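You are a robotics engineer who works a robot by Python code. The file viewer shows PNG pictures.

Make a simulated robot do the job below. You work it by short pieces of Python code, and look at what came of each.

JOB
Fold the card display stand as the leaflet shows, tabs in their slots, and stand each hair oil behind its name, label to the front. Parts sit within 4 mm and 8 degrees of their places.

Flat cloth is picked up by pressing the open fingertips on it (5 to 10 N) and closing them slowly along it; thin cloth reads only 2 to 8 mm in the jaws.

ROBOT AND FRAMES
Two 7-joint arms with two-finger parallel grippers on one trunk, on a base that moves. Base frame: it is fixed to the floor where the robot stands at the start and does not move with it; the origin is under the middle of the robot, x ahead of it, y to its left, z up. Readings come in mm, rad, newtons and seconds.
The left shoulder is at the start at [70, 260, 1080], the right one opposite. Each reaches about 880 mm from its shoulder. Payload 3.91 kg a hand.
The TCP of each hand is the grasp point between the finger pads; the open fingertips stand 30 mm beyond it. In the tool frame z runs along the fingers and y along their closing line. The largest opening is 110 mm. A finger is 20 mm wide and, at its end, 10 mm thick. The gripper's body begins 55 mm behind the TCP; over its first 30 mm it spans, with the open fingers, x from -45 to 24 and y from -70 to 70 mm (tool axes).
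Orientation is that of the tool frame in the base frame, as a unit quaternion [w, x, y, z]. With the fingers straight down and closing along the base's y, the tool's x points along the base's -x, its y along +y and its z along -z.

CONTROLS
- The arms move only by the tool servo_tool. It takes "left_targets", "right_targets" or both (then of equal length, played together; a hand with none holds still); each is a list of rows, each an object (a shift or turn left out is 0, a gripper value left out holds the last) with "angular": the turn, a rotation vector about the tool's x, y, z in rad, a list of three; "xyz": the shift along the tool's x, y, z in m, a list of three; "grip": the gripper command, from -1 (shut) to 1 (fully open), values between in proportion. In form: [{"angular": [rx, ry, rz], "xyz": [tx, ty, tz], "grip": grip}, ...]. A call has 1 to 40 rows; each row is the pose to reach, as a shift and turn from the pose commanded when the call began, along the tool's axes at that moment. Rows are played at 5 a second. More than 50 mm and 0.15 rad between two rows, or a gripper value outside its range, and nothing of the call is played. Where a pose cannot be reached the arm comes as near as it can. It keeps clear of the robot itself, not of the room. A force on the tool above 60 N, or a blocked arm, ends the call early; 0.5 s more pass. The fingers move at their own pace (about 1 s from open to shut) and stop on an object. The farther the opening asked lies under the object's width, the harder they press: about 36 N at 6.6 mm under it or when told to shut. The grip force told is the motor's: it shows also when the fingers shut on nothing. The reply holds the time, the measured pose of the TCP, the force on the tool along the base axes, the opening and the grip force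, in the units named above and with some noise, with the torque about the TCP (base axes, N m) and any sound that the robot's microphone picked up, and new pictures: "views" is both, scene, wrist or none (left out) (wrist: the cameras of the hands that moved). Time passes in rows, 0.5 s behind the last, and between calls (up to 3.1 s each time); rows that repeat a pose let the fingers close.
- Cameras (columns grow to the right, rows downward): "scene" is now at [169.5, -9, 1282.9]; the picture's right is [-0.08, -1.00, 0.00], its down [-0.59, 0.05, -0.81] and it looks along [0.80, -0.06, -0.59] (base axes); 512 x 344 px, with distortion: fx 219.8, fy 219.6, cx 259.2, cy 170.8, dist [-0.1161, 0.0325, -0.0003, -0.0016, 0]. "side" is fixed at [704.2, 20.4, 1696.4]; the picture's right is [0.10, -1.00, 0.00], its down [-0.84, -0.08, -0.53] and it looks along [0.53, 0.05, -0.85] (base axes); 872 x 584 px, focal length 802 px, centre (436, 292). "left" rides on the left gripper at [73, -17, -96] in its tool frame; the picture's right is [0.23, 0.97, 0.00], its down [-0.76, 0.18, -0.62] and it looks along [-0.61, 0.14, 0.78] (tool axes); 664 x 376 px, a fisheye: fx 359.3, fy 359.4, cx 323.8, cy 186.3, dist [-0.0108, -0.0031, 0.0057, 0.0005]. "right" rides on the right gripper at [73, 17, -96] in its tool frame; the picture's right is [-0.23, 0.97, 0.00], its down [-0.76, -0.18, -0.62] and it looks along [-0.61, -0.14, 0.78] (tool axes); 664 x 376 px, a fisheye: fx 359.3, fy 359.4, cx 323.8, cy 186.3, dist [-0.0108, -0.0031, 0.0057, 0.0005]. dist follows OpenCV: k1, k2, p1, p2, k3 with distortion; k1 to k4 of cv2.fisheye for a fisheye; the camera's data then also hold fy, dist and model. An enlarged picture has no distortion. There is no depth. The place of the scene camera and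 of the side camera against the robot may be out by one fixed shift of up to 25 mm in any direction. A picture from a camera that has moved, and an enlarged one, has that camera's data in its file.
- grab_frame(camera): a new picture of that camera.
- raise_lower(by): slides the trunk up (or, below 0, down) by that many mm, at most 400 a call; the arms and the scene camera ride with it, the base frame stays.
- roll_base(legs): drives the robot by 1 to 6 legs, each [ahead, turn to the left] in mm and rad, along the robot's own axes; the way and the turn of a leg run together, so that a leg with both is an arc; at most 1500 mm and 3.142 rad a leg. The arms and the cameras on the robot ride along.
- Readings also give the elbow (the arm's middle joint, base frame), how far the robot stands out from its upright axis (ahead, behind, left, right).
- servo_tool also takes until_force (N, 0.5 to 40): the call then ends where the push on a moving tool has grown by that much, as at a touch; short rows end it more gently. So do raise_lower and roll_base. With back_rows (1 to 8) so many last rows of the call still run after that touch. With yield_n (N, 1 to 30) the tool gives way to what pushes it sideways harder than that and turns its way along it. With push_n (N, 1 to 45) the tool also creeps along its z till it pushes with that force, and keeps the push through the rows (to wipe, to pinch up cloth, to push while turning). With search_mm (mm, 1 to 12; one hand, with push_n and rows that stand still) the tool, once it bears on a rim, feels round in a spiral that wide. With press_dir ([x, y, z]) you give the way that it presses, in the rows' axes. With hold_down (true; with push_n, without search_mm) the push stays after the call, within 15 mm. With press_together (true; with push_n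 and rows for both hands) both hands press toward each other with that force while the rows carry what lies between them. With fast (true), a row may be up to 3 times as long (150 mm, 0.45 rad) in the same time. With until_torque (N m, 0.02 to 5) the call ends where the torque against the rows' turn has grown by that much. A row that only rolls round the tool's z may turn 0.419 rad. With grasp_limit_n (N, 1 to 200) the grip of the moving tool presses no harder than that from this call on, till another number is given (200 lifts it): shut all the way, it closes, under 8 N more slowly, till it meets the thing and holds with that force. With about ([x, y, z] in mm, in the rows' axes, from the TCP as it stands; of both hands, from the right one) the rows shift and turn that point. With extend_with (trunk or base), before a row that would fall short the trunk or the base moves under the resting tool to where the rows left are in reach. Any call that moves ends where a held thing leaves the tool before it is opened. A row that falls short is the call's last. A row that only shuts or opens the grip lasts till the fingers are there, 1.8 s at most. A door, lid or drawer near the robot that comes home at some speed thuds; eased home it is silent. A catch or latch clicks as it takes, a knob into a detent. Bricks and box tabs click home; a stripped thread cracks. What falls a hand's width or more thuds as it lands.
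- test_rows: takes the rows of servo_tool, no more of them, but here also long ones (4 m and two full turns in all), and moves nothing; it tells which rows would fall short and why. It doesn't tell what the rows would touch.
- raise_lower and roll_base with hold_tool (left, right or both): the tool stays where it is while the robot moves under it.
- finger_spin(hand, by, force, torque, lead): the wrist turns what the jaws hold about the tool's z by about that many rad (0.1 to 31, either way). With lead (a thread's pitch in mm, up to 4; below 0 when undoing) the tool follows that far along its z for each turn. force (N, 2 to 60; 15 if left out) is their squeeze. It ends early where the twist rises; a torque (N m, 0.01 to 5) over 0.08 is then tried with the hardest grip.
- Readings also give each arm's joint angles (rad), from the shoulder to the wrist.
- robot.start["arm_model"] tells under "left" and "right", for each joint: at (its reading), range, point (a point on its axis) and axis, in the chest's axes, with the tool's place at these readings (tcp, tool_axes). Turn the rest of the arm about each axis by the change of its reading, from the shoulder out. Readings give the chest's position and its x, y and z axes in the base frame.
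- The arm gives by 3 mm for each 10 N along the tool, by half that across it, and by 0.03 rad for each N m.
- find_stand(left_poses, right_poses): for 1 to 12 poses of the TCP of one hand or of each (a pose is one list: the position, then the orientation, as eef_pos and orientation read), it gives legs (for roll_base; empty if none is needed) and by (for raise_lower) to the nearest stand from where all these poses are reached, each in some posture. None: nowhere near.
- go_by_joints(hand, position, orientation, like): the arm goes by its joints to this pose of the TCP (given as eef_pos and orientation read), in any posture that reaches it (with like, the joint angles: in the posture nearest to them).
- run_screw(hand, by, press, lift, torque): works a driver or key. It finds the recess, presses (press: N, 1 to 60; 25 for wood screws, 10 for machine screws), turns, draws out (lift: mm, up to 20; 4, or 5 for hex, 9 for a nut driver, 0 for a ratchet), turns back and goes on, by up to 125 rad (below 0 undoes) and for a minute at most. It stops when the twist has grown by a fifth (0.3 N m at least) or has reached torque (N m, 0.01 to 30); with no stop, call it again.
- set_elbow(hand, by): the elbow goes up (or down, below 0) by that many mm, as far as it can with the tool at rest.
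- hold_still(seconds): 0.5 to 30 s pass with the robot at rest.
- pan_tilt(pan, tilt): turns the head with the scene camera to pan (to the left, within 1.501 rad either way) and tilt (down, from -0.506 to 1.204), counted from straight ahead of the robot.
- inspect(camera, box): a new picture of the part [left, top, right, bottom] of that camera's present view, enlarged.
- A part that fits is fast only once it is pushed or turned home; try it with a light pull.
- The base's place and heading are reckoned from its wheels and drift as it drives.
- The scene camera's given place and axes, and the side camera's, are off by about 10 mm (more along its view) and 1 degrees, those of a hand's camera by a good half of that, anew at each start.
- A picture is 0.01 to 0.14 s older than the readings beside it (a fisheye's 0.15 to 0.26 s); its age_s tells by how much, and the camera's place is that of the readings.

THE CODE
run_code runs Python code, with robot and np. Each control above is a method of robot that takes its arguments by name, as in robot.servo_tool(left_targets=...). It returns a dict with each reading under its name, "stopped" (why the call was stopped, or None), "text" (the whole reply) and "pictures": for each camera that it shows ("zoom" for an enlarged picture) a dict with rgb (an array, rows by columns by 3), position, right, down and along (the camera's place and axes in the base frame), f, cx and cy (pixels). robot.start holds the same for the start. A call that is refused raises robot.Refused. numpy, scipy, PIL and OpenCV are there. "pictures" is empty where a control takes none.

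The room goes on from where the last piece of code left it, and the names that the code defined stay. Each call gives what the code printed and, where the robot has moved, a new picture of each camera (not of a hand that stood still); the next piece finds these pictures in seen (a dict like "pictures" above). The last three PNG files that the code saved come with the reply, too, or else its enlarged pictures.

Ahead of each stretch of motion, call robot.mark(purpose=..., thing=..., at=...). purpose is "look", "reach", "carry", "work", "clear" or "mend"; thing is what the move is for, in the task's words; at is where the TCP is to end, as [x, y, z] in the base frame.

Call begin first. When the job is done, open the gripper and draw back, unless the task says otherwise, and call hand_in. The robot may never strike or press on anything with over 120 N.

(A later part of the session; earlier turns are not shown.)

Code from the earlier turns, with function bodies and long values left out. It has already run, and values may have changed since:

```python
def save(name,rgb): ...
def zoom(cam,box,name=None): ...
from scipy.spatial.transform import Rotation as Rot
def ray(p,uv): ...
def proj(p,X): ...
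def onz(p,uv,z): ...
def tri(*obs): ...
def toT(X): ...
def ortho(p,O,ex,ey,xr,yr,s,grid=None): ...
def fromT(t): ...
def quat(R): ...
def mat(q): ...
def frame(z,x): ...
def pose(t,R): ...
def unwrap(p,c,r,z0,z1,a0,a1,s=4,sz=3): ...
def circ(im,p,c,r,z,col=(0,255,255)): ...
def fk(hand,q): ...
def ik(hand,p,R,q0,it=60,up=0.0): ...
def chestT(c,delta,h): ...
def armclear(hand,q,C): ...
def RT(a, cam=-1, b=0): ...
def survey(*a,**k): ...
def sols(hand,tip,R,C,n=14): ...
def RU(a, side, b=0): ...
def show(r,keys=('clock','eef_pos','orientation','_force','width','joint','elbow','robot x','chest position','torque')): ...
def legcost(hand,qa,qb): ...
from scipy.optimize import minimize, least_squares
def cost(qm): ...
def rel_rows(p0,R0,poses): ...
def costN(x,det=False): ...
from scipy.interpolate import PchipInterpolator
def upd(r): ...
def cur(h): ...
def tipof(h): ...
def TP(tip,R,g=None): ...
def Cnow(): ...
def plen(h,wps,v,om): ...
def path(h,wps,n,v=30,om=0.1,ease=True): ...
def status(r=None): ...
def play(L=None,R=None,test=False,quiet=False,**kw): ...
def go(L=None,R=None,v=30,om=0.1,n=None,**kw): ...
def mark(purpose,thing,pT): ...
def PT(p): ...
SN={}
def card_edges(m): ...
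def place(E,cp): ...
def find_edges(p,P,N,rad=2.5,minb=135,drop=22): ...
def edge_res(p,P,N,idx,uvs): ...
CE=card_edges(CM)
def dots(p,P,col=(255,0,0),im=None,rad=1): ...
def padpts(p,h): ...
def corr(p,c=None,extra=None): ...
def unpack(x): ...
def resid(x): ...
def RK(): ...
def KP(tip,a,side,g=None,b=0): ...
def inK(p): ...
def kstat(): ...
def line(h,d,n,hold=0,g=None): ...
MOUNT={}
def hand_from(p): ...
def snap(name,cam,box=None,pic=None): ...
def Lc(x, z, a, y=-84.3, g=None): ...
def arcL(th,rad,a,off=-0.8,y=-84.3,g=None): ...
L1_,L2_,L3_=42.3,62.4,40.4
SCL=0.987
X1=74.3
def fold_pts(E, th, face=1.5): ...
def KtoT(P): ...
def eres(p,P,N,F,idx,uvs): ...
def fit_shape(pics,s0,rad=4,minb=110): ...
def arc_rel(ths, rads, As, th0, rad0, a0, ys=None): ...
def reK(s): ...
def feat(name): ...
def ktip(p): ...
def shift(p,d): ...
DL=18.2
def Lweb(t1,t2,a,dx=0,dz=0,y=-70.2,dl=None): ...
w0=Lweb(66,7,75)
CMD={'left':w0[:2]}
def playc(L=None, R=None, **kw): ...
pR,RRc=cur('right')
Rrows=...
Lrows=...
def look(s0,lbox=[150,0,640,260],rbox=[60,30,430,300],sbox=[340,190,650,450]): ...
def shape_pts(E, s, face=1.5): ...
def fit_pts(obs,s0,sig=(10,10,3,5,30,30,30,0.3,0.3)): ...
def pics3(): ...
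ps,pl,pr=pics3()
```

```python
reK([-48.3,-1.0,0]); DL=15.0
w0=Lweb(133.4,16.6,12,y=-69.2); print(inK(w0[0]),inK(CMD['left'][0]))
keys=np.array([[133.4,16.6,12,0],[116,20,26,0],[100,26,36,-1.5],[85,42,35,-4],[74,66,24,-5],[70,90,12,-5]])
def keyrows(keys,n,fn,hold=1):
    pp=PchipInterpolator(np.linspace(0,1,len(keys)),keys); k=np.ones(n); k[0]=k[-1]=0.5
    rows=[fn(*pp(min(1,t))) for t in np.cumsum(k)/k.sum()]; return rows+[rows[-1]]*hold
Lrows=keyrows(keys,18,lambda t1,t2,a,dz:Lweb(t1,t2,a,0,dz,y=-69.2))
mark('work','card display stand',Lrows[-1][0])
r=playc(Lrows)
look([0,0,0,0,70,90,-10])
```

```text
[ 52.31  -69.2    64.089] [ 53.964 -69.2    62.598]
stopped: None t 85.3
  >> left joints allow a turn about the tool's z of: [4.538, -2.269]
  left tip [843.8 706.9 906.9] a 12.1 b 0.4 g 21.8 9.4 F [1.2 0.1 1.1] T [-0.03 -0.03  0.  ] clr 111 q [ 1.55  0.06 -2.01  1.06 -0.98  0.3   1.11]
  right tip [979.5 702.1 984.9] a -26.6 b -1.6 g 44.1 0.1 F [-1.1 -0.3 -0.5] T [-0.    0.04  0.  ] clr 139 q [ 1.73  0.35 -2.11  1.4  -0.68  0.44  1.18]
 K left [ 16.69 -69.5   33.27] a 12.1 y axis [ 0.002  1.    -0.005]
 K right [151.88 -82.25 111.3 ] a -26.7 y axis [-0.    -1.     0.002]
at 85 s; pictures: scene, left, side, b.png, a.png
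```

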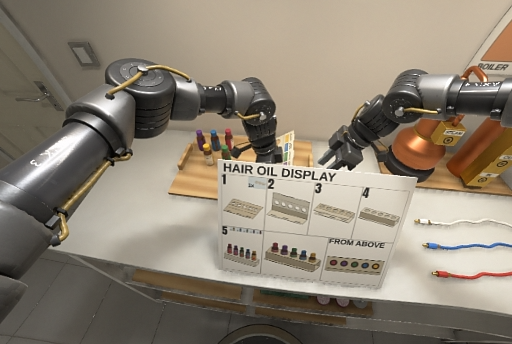

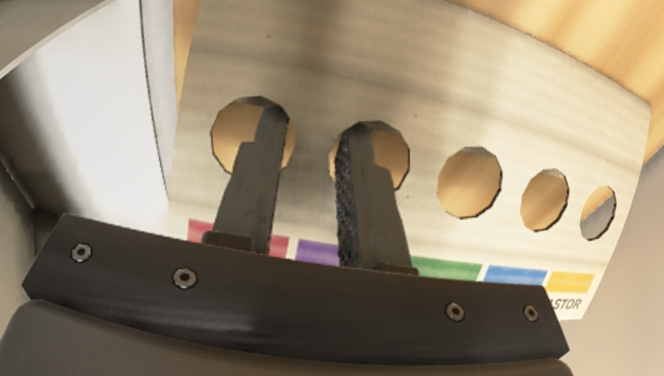

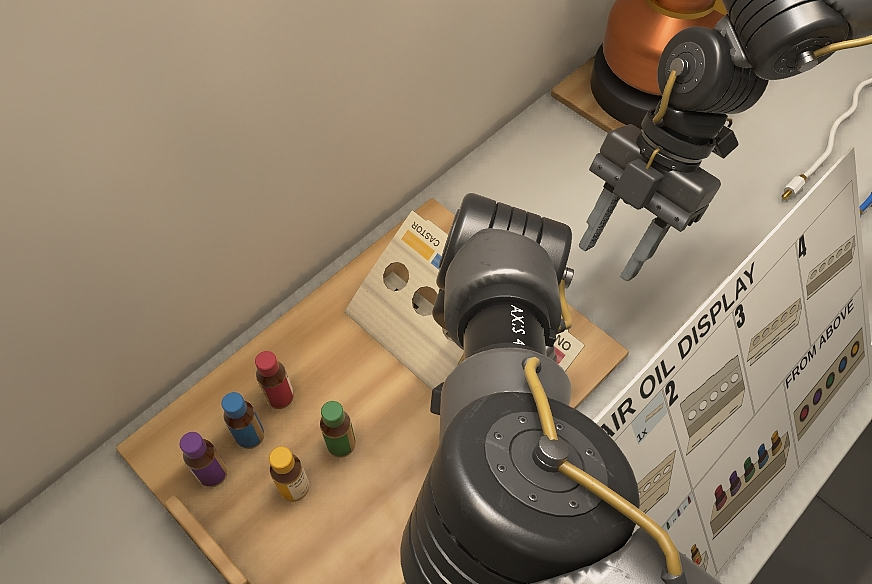

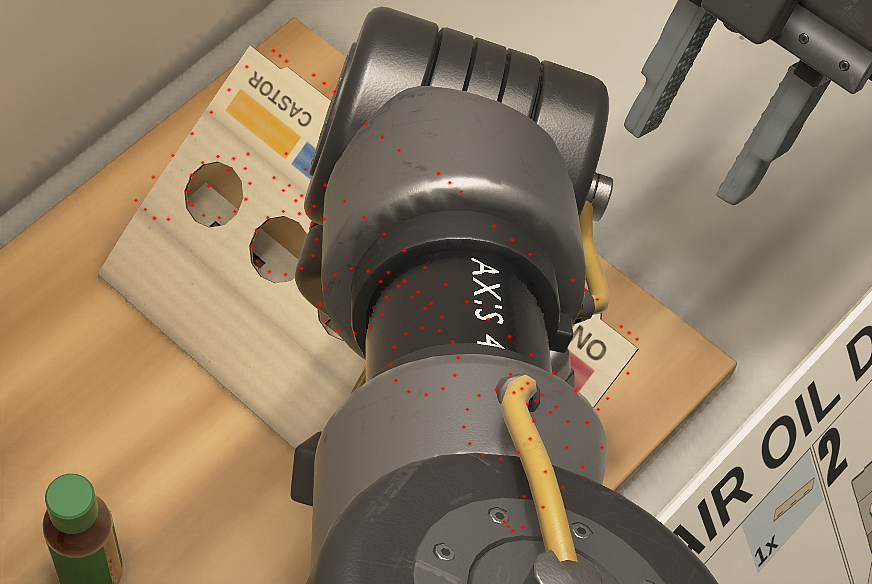

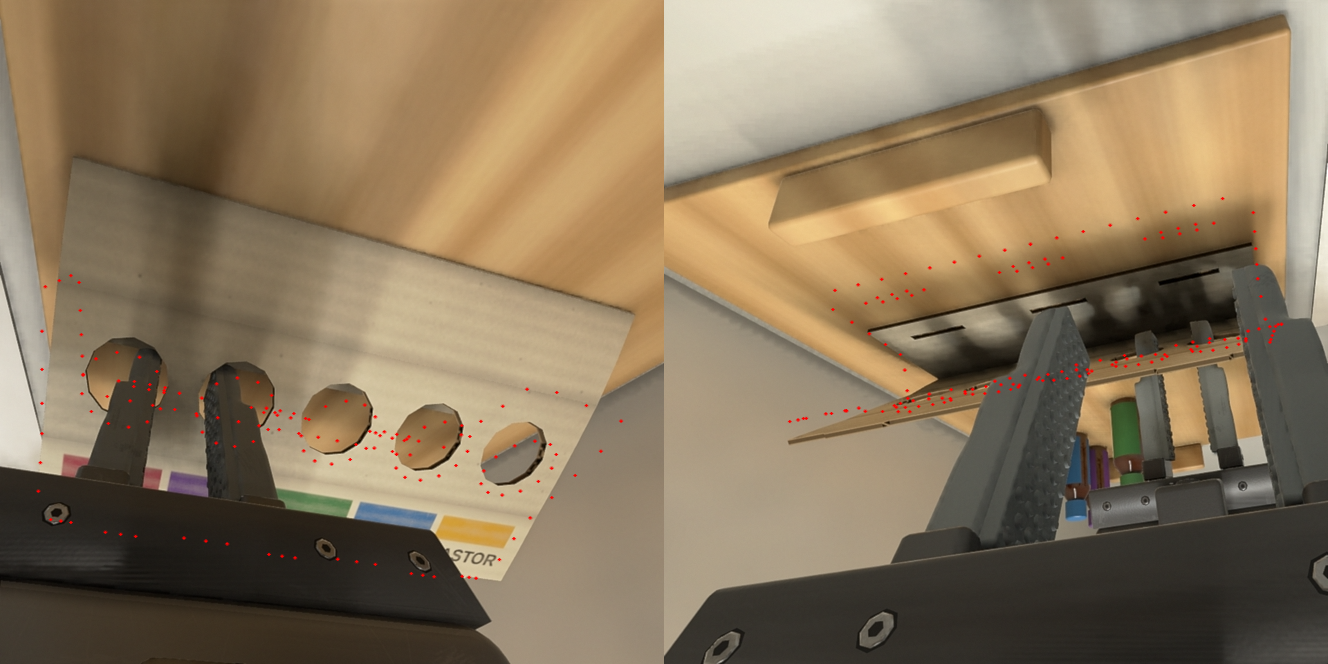

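```python
w0=Lweb(135,16,12,-42,0,y=-69.2); print(inK(w0[0]),inK(CMD['left'][0]))
keys=np.array([[135,16,12,-42,-1],[115,16,31,-20,1.5],[95,16,51,2,2],[76,16,70,20,1]])
Lrows=keyrows(keys,11,lambda t1,t2,a,dx,dz:Lweb(t1,t2,a,dx,dz,y=-69.2),hold=0)
mark('mend','card display stand',Lrows[-1][0])
r=playc(Lrows)
look([20,0,0,-20,96,16,-10])
```

```text
[ 11.463 -69.2    62.61 ] [ 11.449 -69.2    61.426]
stopped: None t 87.9
  >> left joints allow a turn about the tool's z of: [4.712, -2.967]
  left tip [849.4 708.  944.6] a 70.1 b 3.1 g 21.7 10.0 F [-0.3  0.1 -1. ] T [ 0.03 -0.04  0.  ] clr 166 q [ 1.16  0.48 -1.62  1.12 -0.36  0.73  0.88]
  right tip [979.  702.2 985. ] a -26.6 b -1.6 g 44.1 0.0 F [-0.2  0.8  0.2] T [-0.01  0.01  0.03] clr 140 q [ 1.73  0.35 -2.11  1.4  -0.68  0.44  1.18]
 K left [ 22.29 -68.77  70.99] a 70.1 y axis [ 0.001  1.    -0.002]
 K right [151.4  -82.11 111.4 ] a -26.7 y axis [-0.    -1.     0.002]
at 88 s; pictures: scene, left, side, b.png, a.png
```

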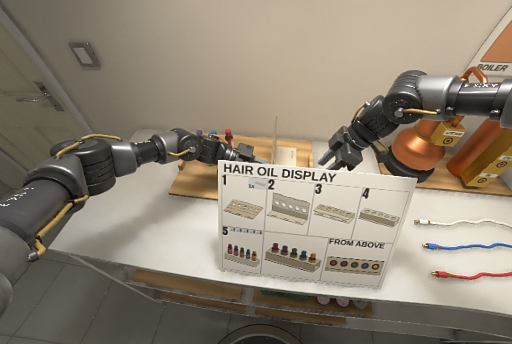

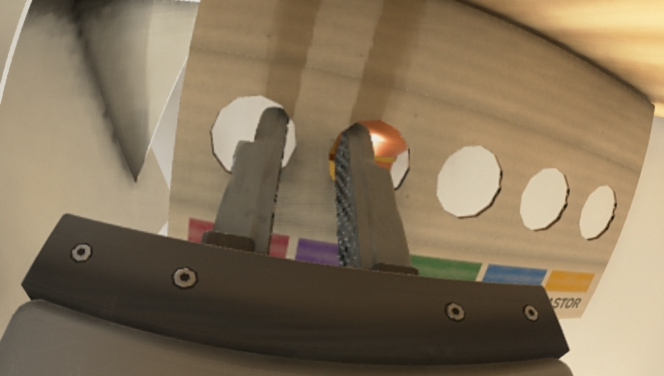

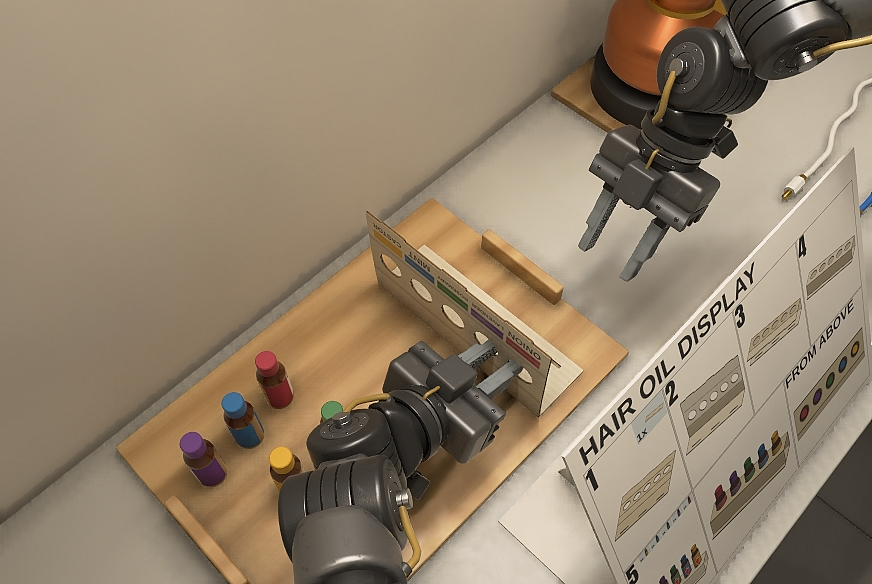

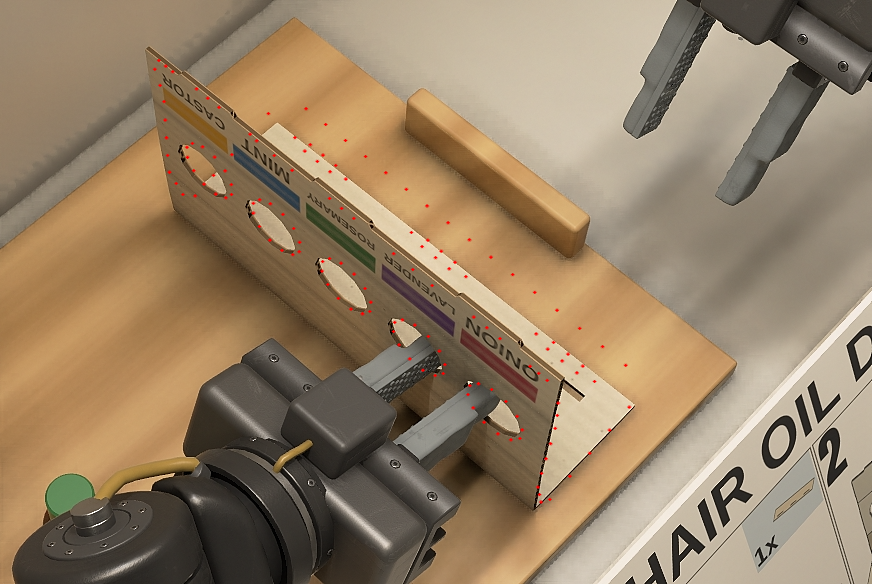

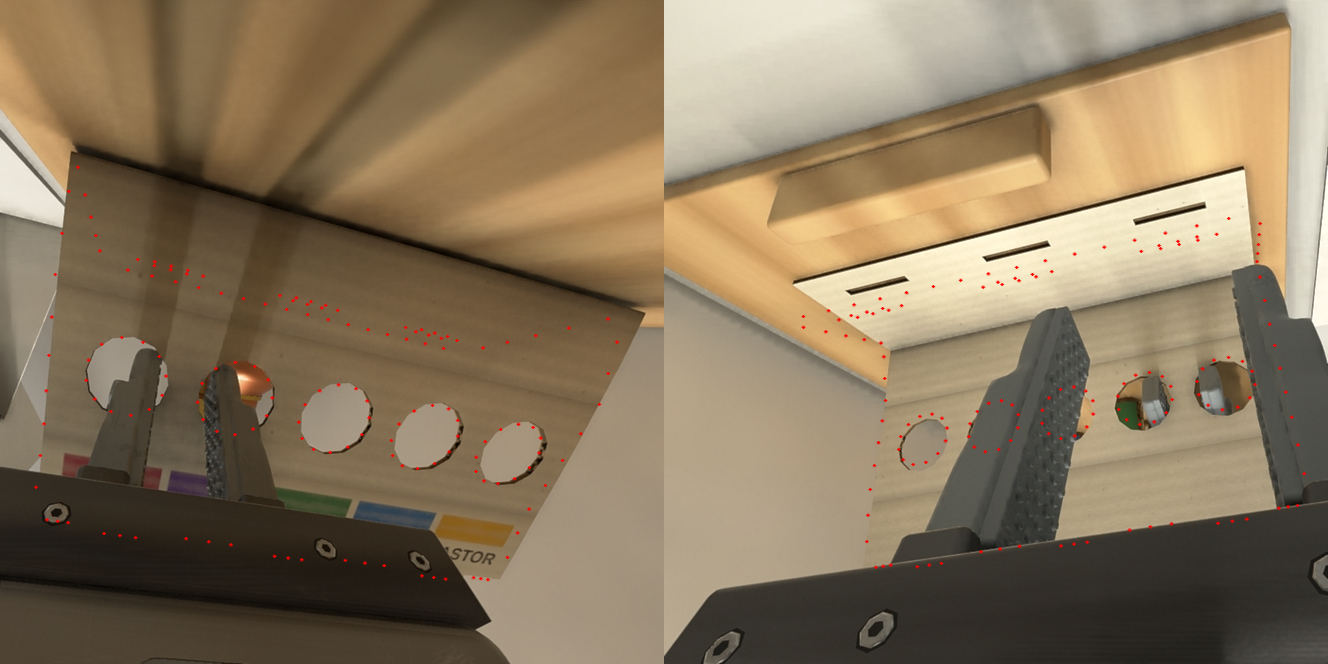

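```python
ps,pl,pr=pics3()
s=fit_pts([(ps,'c1f',-1.5,(174,208)),(ps,'c1n',-1.5,(534,510)),(ps,'ef',-1.5,(146,49)),(ps,'en',-1.5,(561,381)),(ps,'ln',1.5,(634,406)),(ps,'lf',1.5,(277,123)),(ps,'h5',-1.5,(202,169)),(ps,'h4',-1.5,(271,225)),(ps,'h3',-1.5,(341,283)),
(pl,'c1n',-1.5,(71,152)),(pl,'c1f',-1.5,(644,313)),(pl,'h1',-1.5,(126,375)),(pl,'h2',-1.5,(236,399)),(pl,'h3',-1.5,(337,419)),(pl,'h4',-1.5,(429,436)),(pl,'h5',-1.5,(514,453)),(pl,'ef',-1.5,(501,578)),
(pr,'lf',1.5,(129,285)),(pr,'ln',1.5,(579,169)),(pr,'h2',1.5,(479,402)),(pr,'h5',1.5,(259,445))],[20,0,0,0,80,12,-10])
```

```text
shape [ 12.    0.8   0.8   2.7  75.5  20.4 -18.2  -0.1  -0.2] res [-0.6 -0.2 -0.2  0.1 -1.2 -0.1  0.1  0.3  2.3 -1.2  1.  -0.9  0.1  0.3 -0.7  0.2  0.3  0.5 -0.2 -0.3  4.4  1.7  1.2  0.9  0.1 -1.2 -0.8 -1.  -0.5  0.5 -0.2
  0.7 -0.5 -0.4 -0.6 -0.9  0.8  0.5 -0.5  1.2  0.5 -0.7]
left offset [-1.3  0.4  4.8  1.6  0.7  0.5] tip in K [ 19.6 -69.2  73.5]
right offset [ 0.5 -0.8  1.  -1.1 -0.  -0.7] tip in K [152.4 -82.6 112.3]
  c1n [  13.9 -124.4    3.8]  c2n [   5.3 -124.5   45.2]  h1 [  9.5 -93.2  75.8]  h2 [  8.9 -46.2  75.7]  c3n [  14.6 -124.2  106.9]  en [   7.9 -124.2  146.5]
at 88 s; pictures: none, as the robot has not moved
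```

```python
p=corr(snap('x','side',[500,345,610,425]))
ex,ez=RK()[:,0],np.array([0,0,1.])
im1=ortho(p,KtoT(np.array([0,-124.4,0])),ex,ez,(-20,100),(-10,160),4,20)
p2=corr(snap('y','side',[330,200,440,295]))
im2=ortho(p2,KtoT(np.array([0,126,0])),ex,ez,(-20,100),(-10,160),4,20)
save('a.png',np.hstack([im1,im2])); save('b.png',snap('z','scene',[250,108,310,168])['rgb']); save('c.png',p['rgb'])
```

```text
at 88 s; pictures: a.png, b.png, c.png
```

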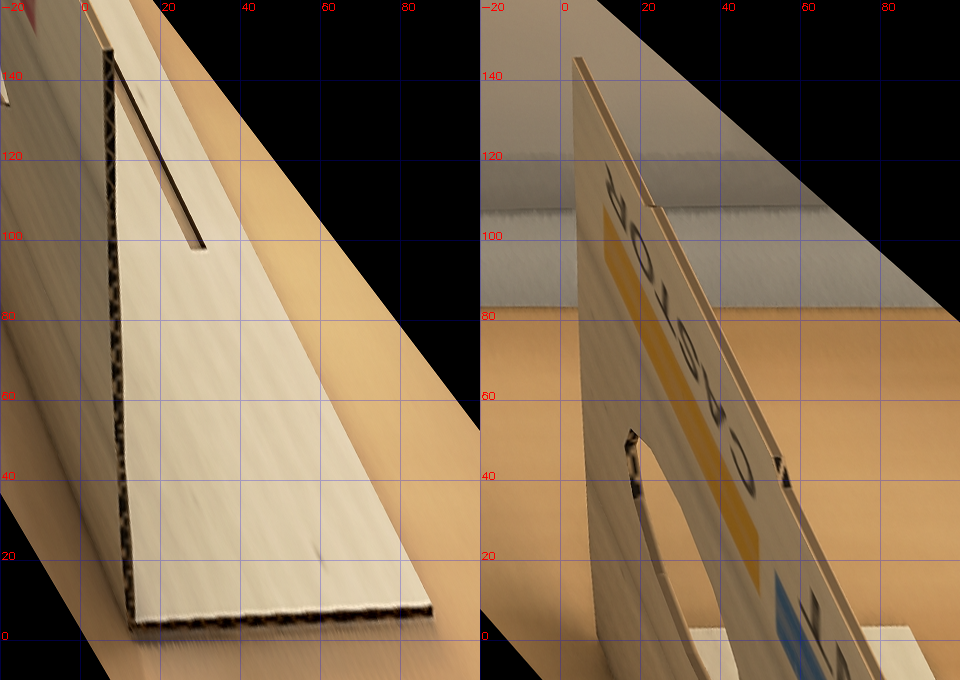

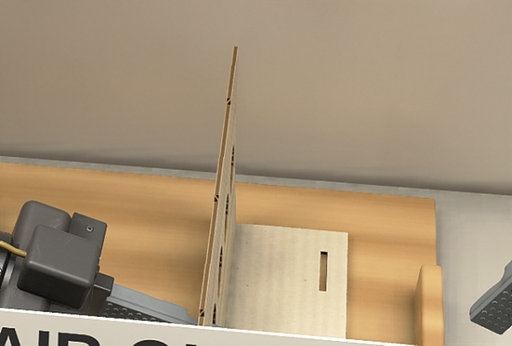

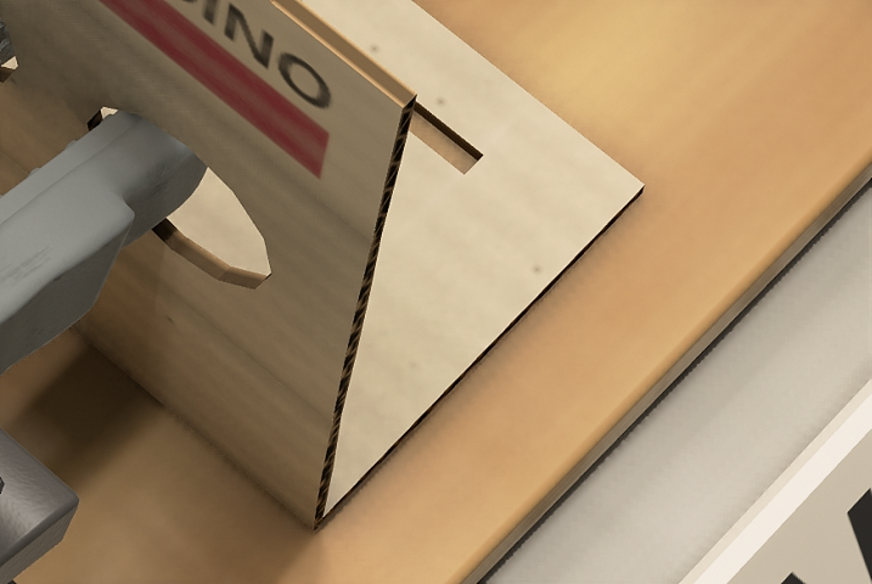

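```python
HOFF=0.0
def fold_pts(E,th,face=1.5):
    x=(E[:,0]-X1)*SCL; y=E[:,1]*SCL; P=np.zeros((len(E),3));N=np.zeros((len(E),3));F=np.zeros((len(E),3))
    t=np.radians(np.r_[0,np.cumsum(th)]); b=[0,0,L1_,L1_+L2_]; o=np.array([0,HOFF])
    seg=np.where(x>0,0,np.where(-x<L1_,1,np.where(-x<L1_+L2_,2,3)))
    for i in range(4):
        if i>=2: o=o+(b[i]-b[i-1])*np.array([-np.cos(t[i-1]),np.sin(t[i-1])])
        d=np.array([-np.cos(t[i]),np.sin(t[i])]); n=np.array([np.sin(t[i]),np.cos(t[i])]); m=seg==i
        q=o+(-x[m]-b[i])[:,None]*d+(face-HOFF)*n
        P[m]=np.stack([q[:,0],y[m],q[:,1]],1); N[m]=np.stack([-E[m,2]*d[0],E[m,3],-E[m,2]*d[1]],1); F[m]=[n[0],0,n[1]]
    return P,N,F,seg
ob=[(ps,'c1f',-1.5,(174,208)),(ps,'c1n',-1.5,(534,510)),(ps,'ef',-1.5,(146,49)),(ps,'en',-1.5,(561,381)),(ps,'ln',1.5,(634,405)),(ps,'lf',1.5,(277,123)),(ps,'h5',-1.5,(202,169)),(ps,'h4',-1.5,(271,225)),(ps,'h3',-1.5,(341,283)),
(pl,'c1n',-1.5,(71,152)),(pl,'c1f',-1.5,(644,313)),(pl,'h1',-1.5,(126,375)),(pl,'h2',-1.5,(236,399)),(pl,'h3',-1.5,(337,419)),(pl,'h4',-1.5,(429,436)),(pl,'h5',-1.5,(514,453)),(pl,'ef',-1.5,(501,578)),
(pr,'lf',1.5,(129,285)),(pr,'ln',1.5,(579,169)),(pr,'h2',1.5,(479,402)),(pr,'h5',1.5,(259,445))]
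for HOFF in (-3,-1.5,0,1.5):
    print('HOFF',HOFF); s=fit_pts(ob,[12,0,0,0,86,2,0],sig=(10,10,3,5,30,30,30,1,3))
HOFF=0
print('no corners'); s=fit_pts([o_ for o_ in ob if o_[1][:2]!='c1'],[12,0,0,0,86,2,0],sig=(10,10,3,5,30,1,1,1,3))
```

```text
HOFF -3
shape [ 11.4   1.6   0.8   3.6  87.  -11.6  16.8  -0.1  -1.3] res [ 1.7 -1.3  1.  -2.  -0.5  0.2 -0.4 -0.1 -0.1  0.5 -0.8 -0.2  0.4  0.6 -0.6  0.5  0.2  0.6  0.3 -0.4  1.1  0.5  0.7  1.  -0.1 -1.1 -0.9 -0.9 -0.4  0.6  0.
  0.8 -0.8 -0.1 -0.  -0.5  0.9  0.7 -0.7  0.5 -0.3 -1. ]
left offset [-0.2  1.5  2.7  2.6  0.6  0.6] tip in K [ 20.7 -68.2  71.4]
right offset [ 0.1  0.  -0.  -1.3 -0.1 -1. ] tip in K [152.1 -81.7 111.3]
  c1n [  16.2 -123.6    0.9]  c2n [  16.6 -123.5   43.8]  h1 [ 10.3 -92.4  74.2]  h2 [  9.6 -45.4  74.1]  c3n [   4.7 -123.6  105. ]  en [   8.9 -123.5  144.1]
HOFF -1.5
shape [ 12.    1.6   0.8   3.   89.  -13.4  17.4  -0.1  -1.6] res [ 0.6 -0.6 -0.1 -1.  -0.6 -0.  -0.3 -0.2  0.6  0.1 -0.  -0.4  0.4  0.8 -0.5  0.7  0.3  0.8  0.  -0.2  2.8  1.2  1.1  0.7  0.1 -1.4 -0.8 -1.2 -0.5  0.3 -0.1
  0.5 -1.1  0.1 -0.2 -0.9  0.6  0.4 -0.6  0.9  0.1 -0.7]
left offset [-0.4  1.3  2.7  2.7  0.7  0.7] tip in K [ 20.4 -68.3  71.4]
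right offset [ 0.7 -0.1 -0.1 -1.2 -0.2 -0.8] tip in K [152.6 -81.8 111.2]
  c1n [  15.4 -123.6    1.1]  c2n [  16.8 -123.5   43.7]  h1 [ 10.3 -92.5  74.1]  h2 [  9.6 -45.4  74. ]  c3n [   4.5 -123.6  104.9]  en [   8.8 -123.5  144.4]
HOFF 0
shape [ 12.8   1.4   0.8   2.9  75.7  19.4 -17.1  -0.1  -2.2] res [-0.2 -0.1 -0.5 -0.5 -0.8  0.2 -0.3 -0.1  1.6 -0.3  1.1 -0.4  0.4  0.5 -0.5  0.4  0.3  0.5 -0.1 -0.3  4.3  1.5  1.3  0.9  0.1 -1.2 -0.8 -1.1 -0.6  0.5 -0.2
  0.7 -0.7 -0.3 -0.4 -1.3  0.3  0.2 -0.6  1.4  0.6 -0.5]
left offset [-0.6  1.1  3.2  2.2  0.8  0.5] tip in K [ 20.2 -68.5  71.9]
right offset [ 1.3 -0.3 -0.5 -0.9 -0.4 -0.5] tip in K [153.3 -82.  110.8]
  c1n [  14.7 -123.8    2. ]  c2n [   6.3 -123.8   43.5]  h1 [ 10.2 -92.6  74.2]  h2 [  9.6 -45.5  74.1]  c3n [  15.  -123.6  105.3]  en [   8.7 -123.6  144.9]
HOFF 1.5
shape [ 14.    1.3   0.8   2.4  75.5  21.3 -18.8  -0.2  -2.7] res [-0.2  0.4 -0.7  0.1 -0.5  0.5 -0.4 -0.1  3.1 -1.1  2.9 -0.8  0.3  0.3 -0.7  0.2  0.2  0.3 -0.1 -0.7  4.8  0.8  1.4  1.7  0.2 -0.6 -0.8 -0.6 -0.7  0.8 -0.4
  0.9 -0.5 -1.5 -0.3 -2.7  0.  -0.2 -0.4  2.7  1.5  0.1]
left offset [-0.9  1.   3.4  1.6  1.   0.2] tip in K [ 20.  -68.6  72.1]
right offset [ 2.6 -0.5 -0.4 -0.5 -0.3 -0.2] tip in K [154.5 -82.3 111. ]
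  c1n [  14.4 -123.9    2.2]  c2n [   5.5 -123.9   44.1]  h1 [ 10.  -92.6  74.7]  h2 [  9.4 -45.6  74.5]  c3n [  15.4 -123.6  105.7]  en [   8.7 -123.5  144.8]
no corners
shape [12.3  1.7  0.8  1.7 85.2  1.6 -0.5 -0.  -2.2] res [-0.8 -0.9 -0.2 -0.6  0.3  0.2 -0.1 -0.3  0.6  0.6 -0.3  0.5  0.5  0.7  1.   0.2  0.2 -1.6 -0.5 -1.3 -0.1  0.5  0.4  0.9 -1.2  2.1 -0.2 -0.5  0.5  0.3 -0.6
  0.5  0.1 -0.8]
left offset [ 0.1  1.5  2.5  2.3 -0.1  0.5] tip in K [ 21.  -68.2  71.2]
right offset [ 0.8  0.1 -0.7 -0.9 -0.4 -0.7] tip in K [152.8 -81.7 110.6]
  c1n [  14.1 -123.5    0.2]  c2n [  11.8 -123.5   42.4]  h1 [ 10.6 -92.4  73.5]  h2 [  9.9 -45.3  73.4]  c3n [  10.2 -123.5  104.8]  en [   8.8 -123.5  144.9]
at 88 s; pictures: none, as the robot has not moved
```

```python
reK([13,1.2,0.0]); YL=-70.4
w0=Lweb(87,1.5,70,0,1.3,y=YL); print(inK(w0[0]),inK(CMD['left'][0]))
keys=np.array([[87,1.5,70,1,1.3],[79,1.5,77,8,0],[75,6,77,9,-5],[65,25,68,8,-5],[56,50,52,8,-3],[48,78,32,8,-2]])
Lrows=keyrows(keys,17,lambda t1,t2,a,dx,dz:Lweb(t1,t2,a,dx,dz,y=YL),hold=1)
mark('work','card display stand',Lrows[-1][0])
r=playc(Lrows,grasp_limit_n=24)
look([8,0,0,-35,83,78,0])
def profile(yn=-125.3,box=[490,300,640,430],name='c.png',xr=(-50,120),zr=(-15,140)):
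    p=corr(snap('x','side',box)); save(name,ortho(p,KtoT(np.array([0,yn,0])),RK()[:,0],ez,xr,zr,4,20))
profile()
```

```text
[-20.716 -70.4    81.168] [-19.201 -70.4    79.433]
stopped: None t 91.9
  >> left joints allow a turn about the tool's z of: [4.538, -2.443]
  left tip [843.4 707.9 922.5] a 32.2 b 1.8 g 20.8 19.5 F [-0.3 -0.1  3.5] T [-0.03 -0.04  0.01] clr 113 q [ 1.48  0.3  -1.88  1.22 -0.74  0.34  1.05]
  right tip [979.  701.5 985.4] a -26.5 b -1.7 g 44.1 0.1 F [0.1 0.1 0.4] T [ 0.02  0.03 -0.01] clr 138 q [ 1.73  0.35 -2.11  1.4  -0.68  0.44  1.18]
 K left [  3.32 -69.69  48.93] a 32.2 y axis [-0.001  1.    -0.   ]
 K right [138.31 -83.97 111.76] a -26.5 y axis [-0.    -1.     0.003]
at 92 s; pictures: scene, left, side, b.png, a.png, c.png
```

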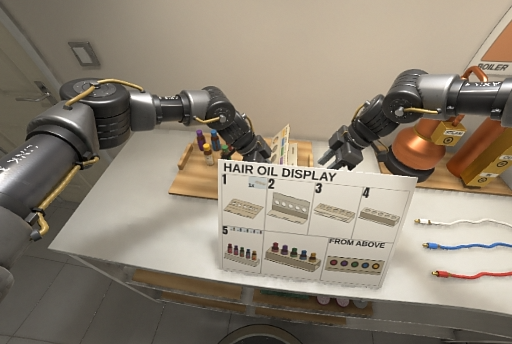

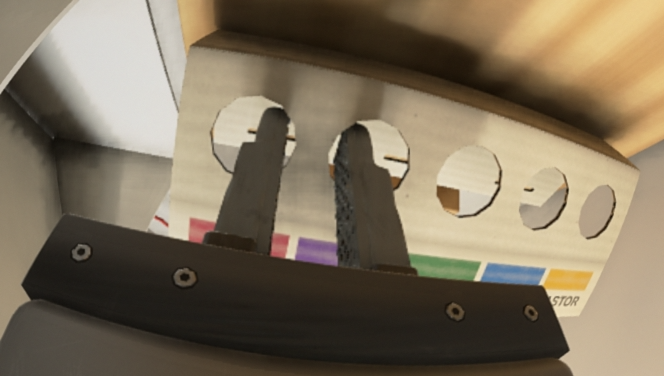

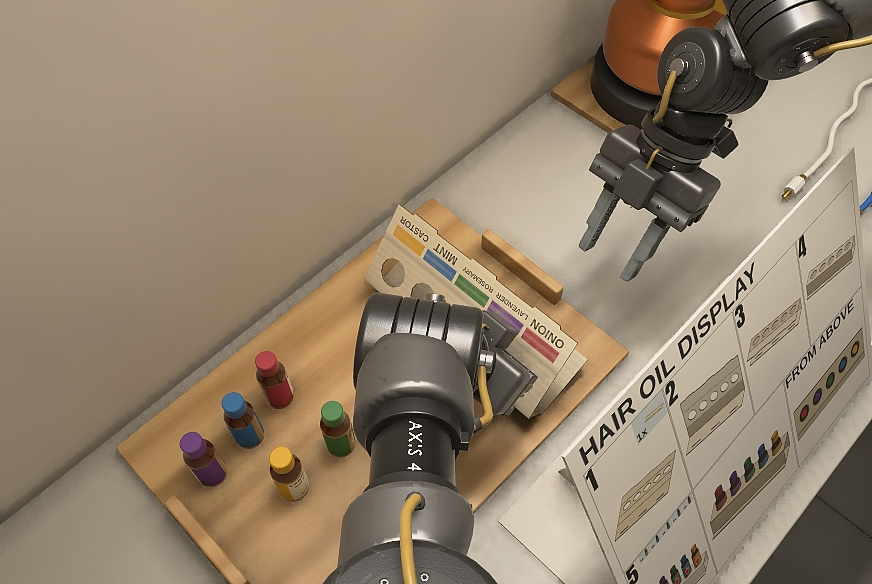

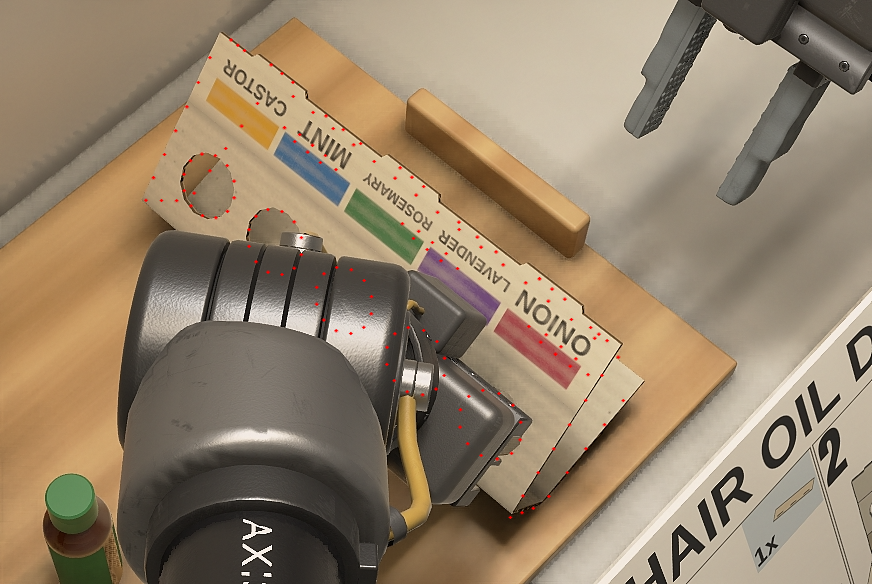

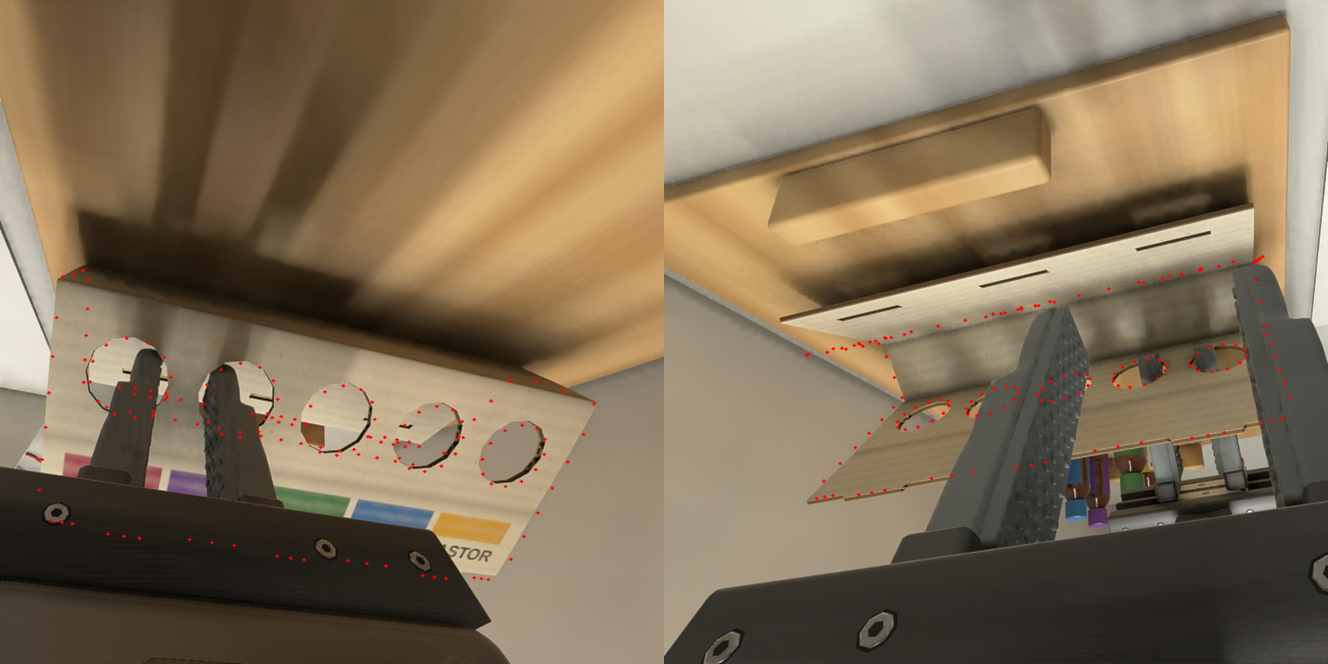

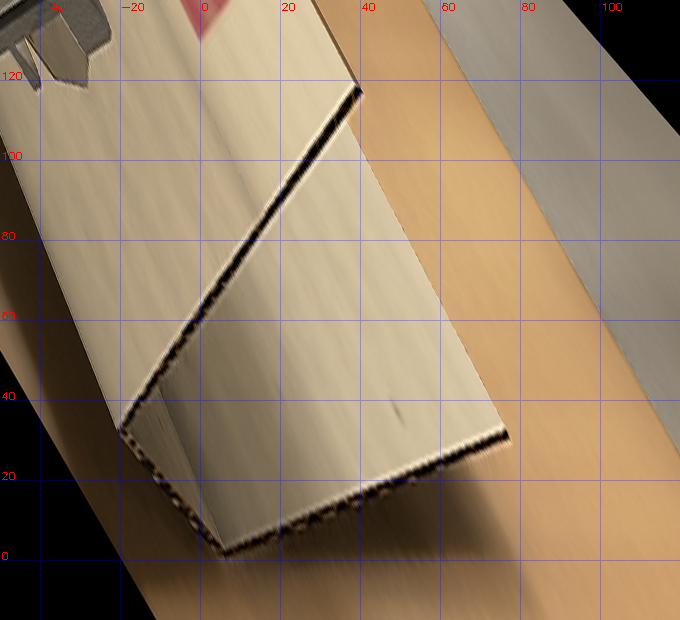

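```python
keys=np.array([[48,78,32,8,-2],[59,67,32,7,-0.5],[70,55,33,6,0]])
Lrows=keyrows(keys,4,lambda t1,t2,a,dx,dz:Lweb(t1,t2,a,dx,dz,y=YL),hold=0)
Lrows+=[(*Lrows[-1][:2],35)]
mark('work','card display stand',Lrows[-1][0])
r=playc(Lrows)
look([6,0,0,0,70,55,0]); profile()
```

```text
stopped: None t 93.2
  >> left joints allow a turn about the tool's z of: [4.538, -2.443]
  left tip [854.5 707.4 930.6] a 33.1 b 1.8 g 35.0 0.0 F [-0.5  0.3 -0.6] T [0.   0.03 0.  ] clr 113 q [ 1.48  0.3  -1.86  1.23 -0.74  0.34  1.07]
  right tip [979.  702.1 985.1] a -26.6 b -1.6 g 44.1 0.1 F [-0.3 -0.5  0.3] T [-0.03  0.02 -0.03] clr 139 q [ 1.73  0.36 -2.11  1.4  -0.68  0.44  1.18]
 K left [ 14.35 -70.79  56.98] a 33.2 y axis [-0.001  1.    -0.002]
 K right [138.38 -83.45 111.5 ] a -26.7 y axis [-0.    -1.     0.002]
at 93 s; pictures: scene, left, side, b.png, a.png, c.png
```

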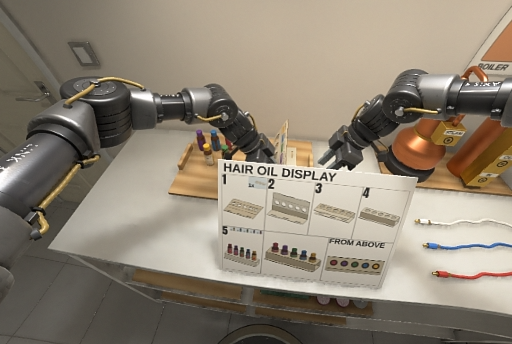

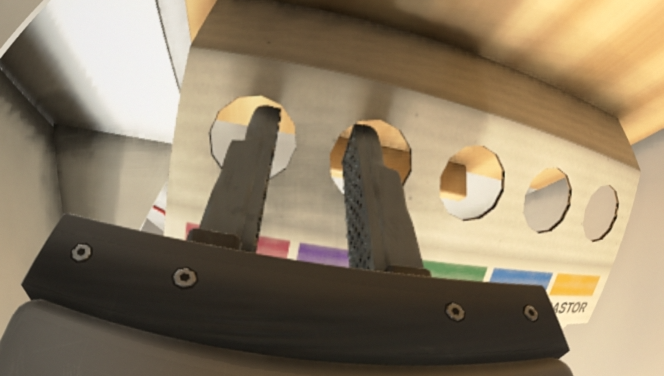

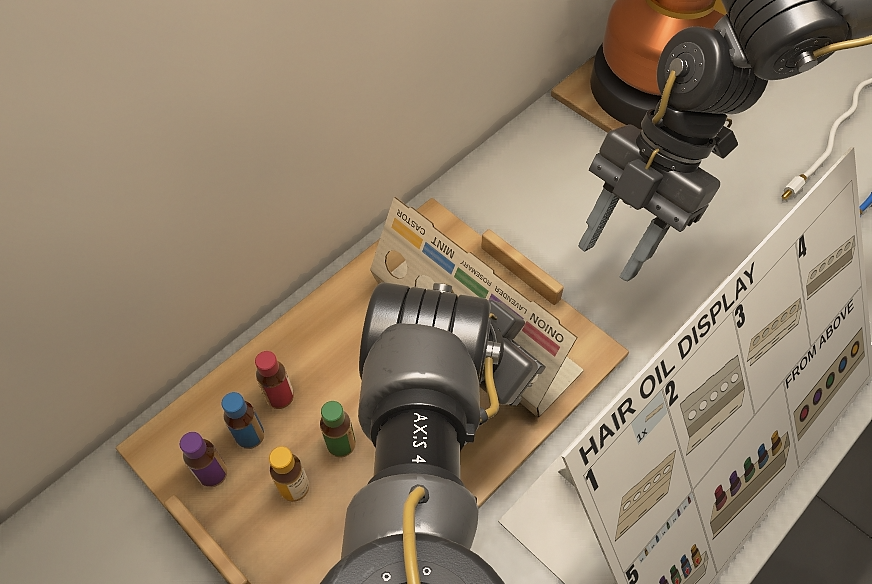

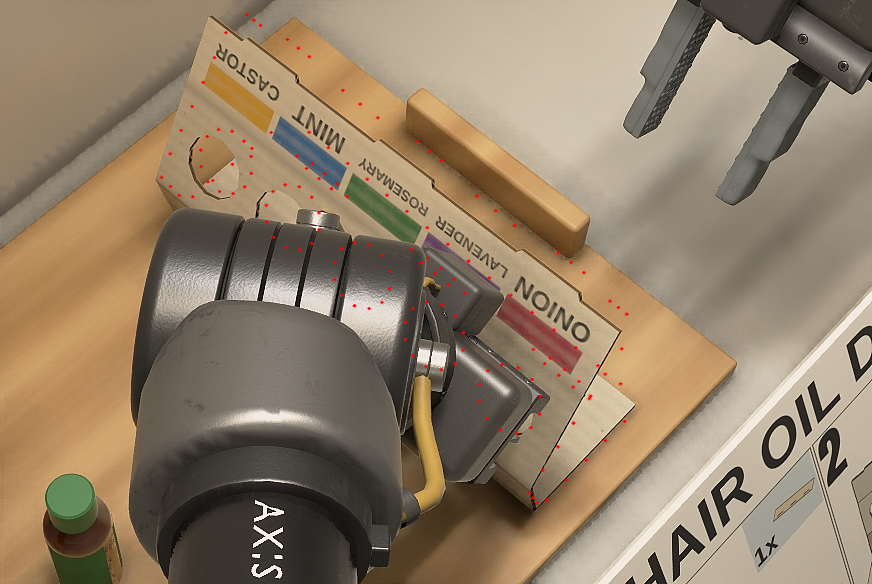

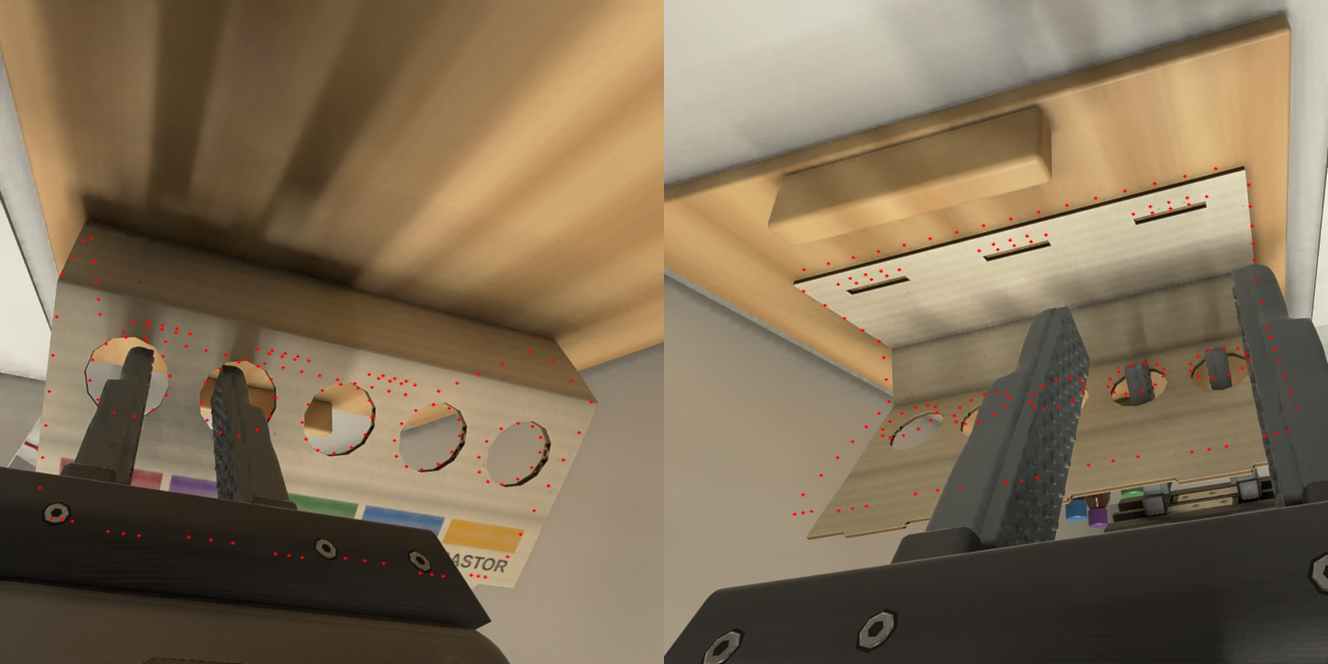

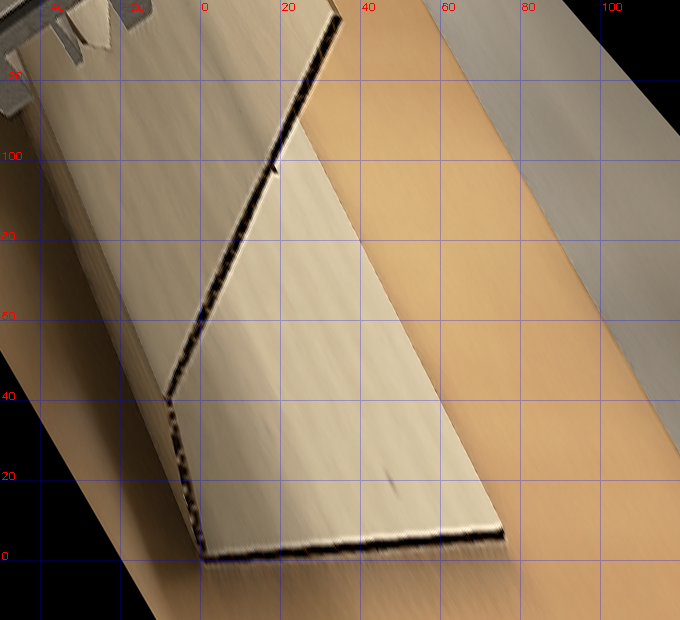

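```python
t,R=cur('left'); c=t+R@np.array([82,-19,-108])
out=[]
for h,sy in (('right',1),):
    t,R=cur(h)
    for cam,full in (('scene',PT(seen['scene'])),('side',PT(seen['side']))):
        uv=proj(full,t+R@np.array([30,0,-60]))[0]; w_=55 if cam=='scene' else 130
        p=corr(snap('x',cam,[uv[0]-w_,uv[1]-w_*.67,uv[0]+w_,uv[1]+w_*.67]))
        out.append(ortho(p,t+R[:,1]*19*sy,R[:,0],-R[:,2],(-60,130),(-40,170),3,20))
save('a.png',np.hstack(out))
```

```text
at 93 s; pictures: a.png
```

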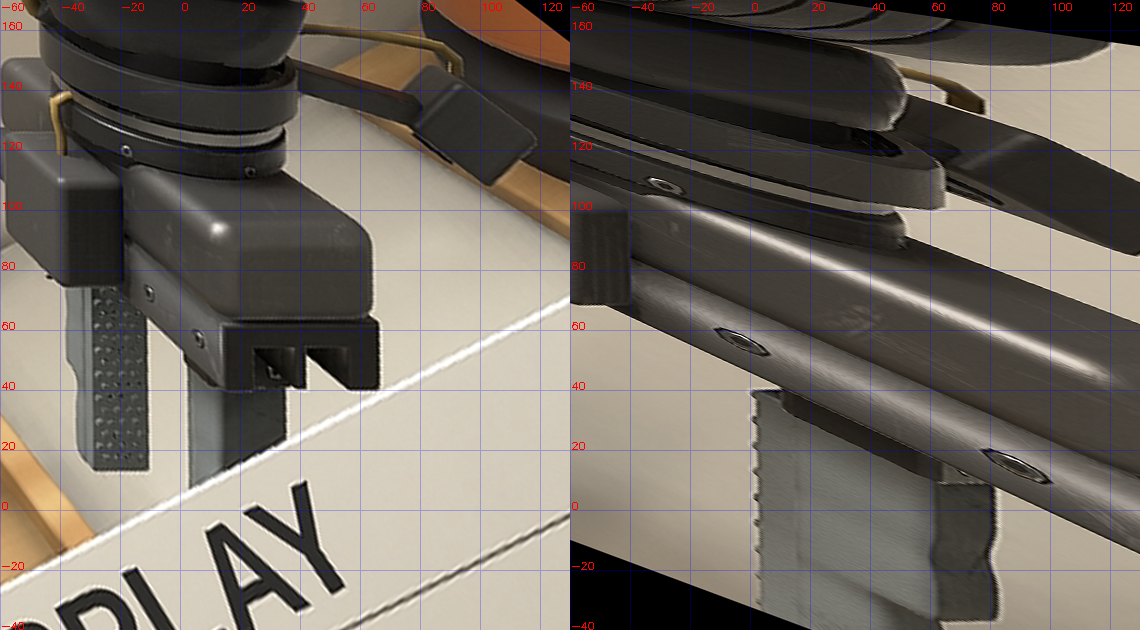

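```python
hc=np.array([4.2,69.5])
def Lhole(a,d,lat=0,g=None):
    ar=np.radians(a); tp=hc+d*np.array([np.sin(ar),-np.cos(ar)])+lat*np.array([np.cos(ar),np.sin(ar)]); return KP((tp[0],YL,tp[1]),a,-1,g)
Lrows=keyrows(np.array([[33,15.7,1.5],[54,14.5,0.5],[75,14,0]]),8,Lhole,hold=0)
Lrows+=[(*Lrows[-1][:2],0),(*Lrows[-1][:2],0)]
mark('reach','card display stand',Lrows[-1][0])
r=playc(Lrows,grasp_limit_n=30)
look([-1,0,1,0,77,37,0]); profile(-125.0,box=[490,290,640,420])
```

```text
stopped: None t 96.3
  >> left joints allow a turn about the tool's z of: [4.712, -3.142]
  left tip [855.2 708.1 940.7] a 74.9 b 3.1 g 18.7 27.2 F [ 0.2  0.1 -0.6] T [-0.04 -0.01  0.  ] clr 166 q [ 1.11  0.45 -1.58  1.06 -0.31  0.79  0.87]
  right tip [979.  702.2 985. ] a -26.6 b -1.6 g 44.1 0.0 F [-0.2  0.1 -0.7] T [ 0.    0.   -0.01] clr 139 q [ 1.73  0.36 -2.11  1.4  -0.68  0.44  1.18]
 K left [ 15.09 -70.16  67.11] a 74.9 y axis [ 0.001  1.    -0.002]
 K right [138.4  -83.31 111.4 ] a -26.7 y axis [-0.    -1.     0.002]
at 96 s; pictures: scene, left, side, b.png, a.png, c.png
```

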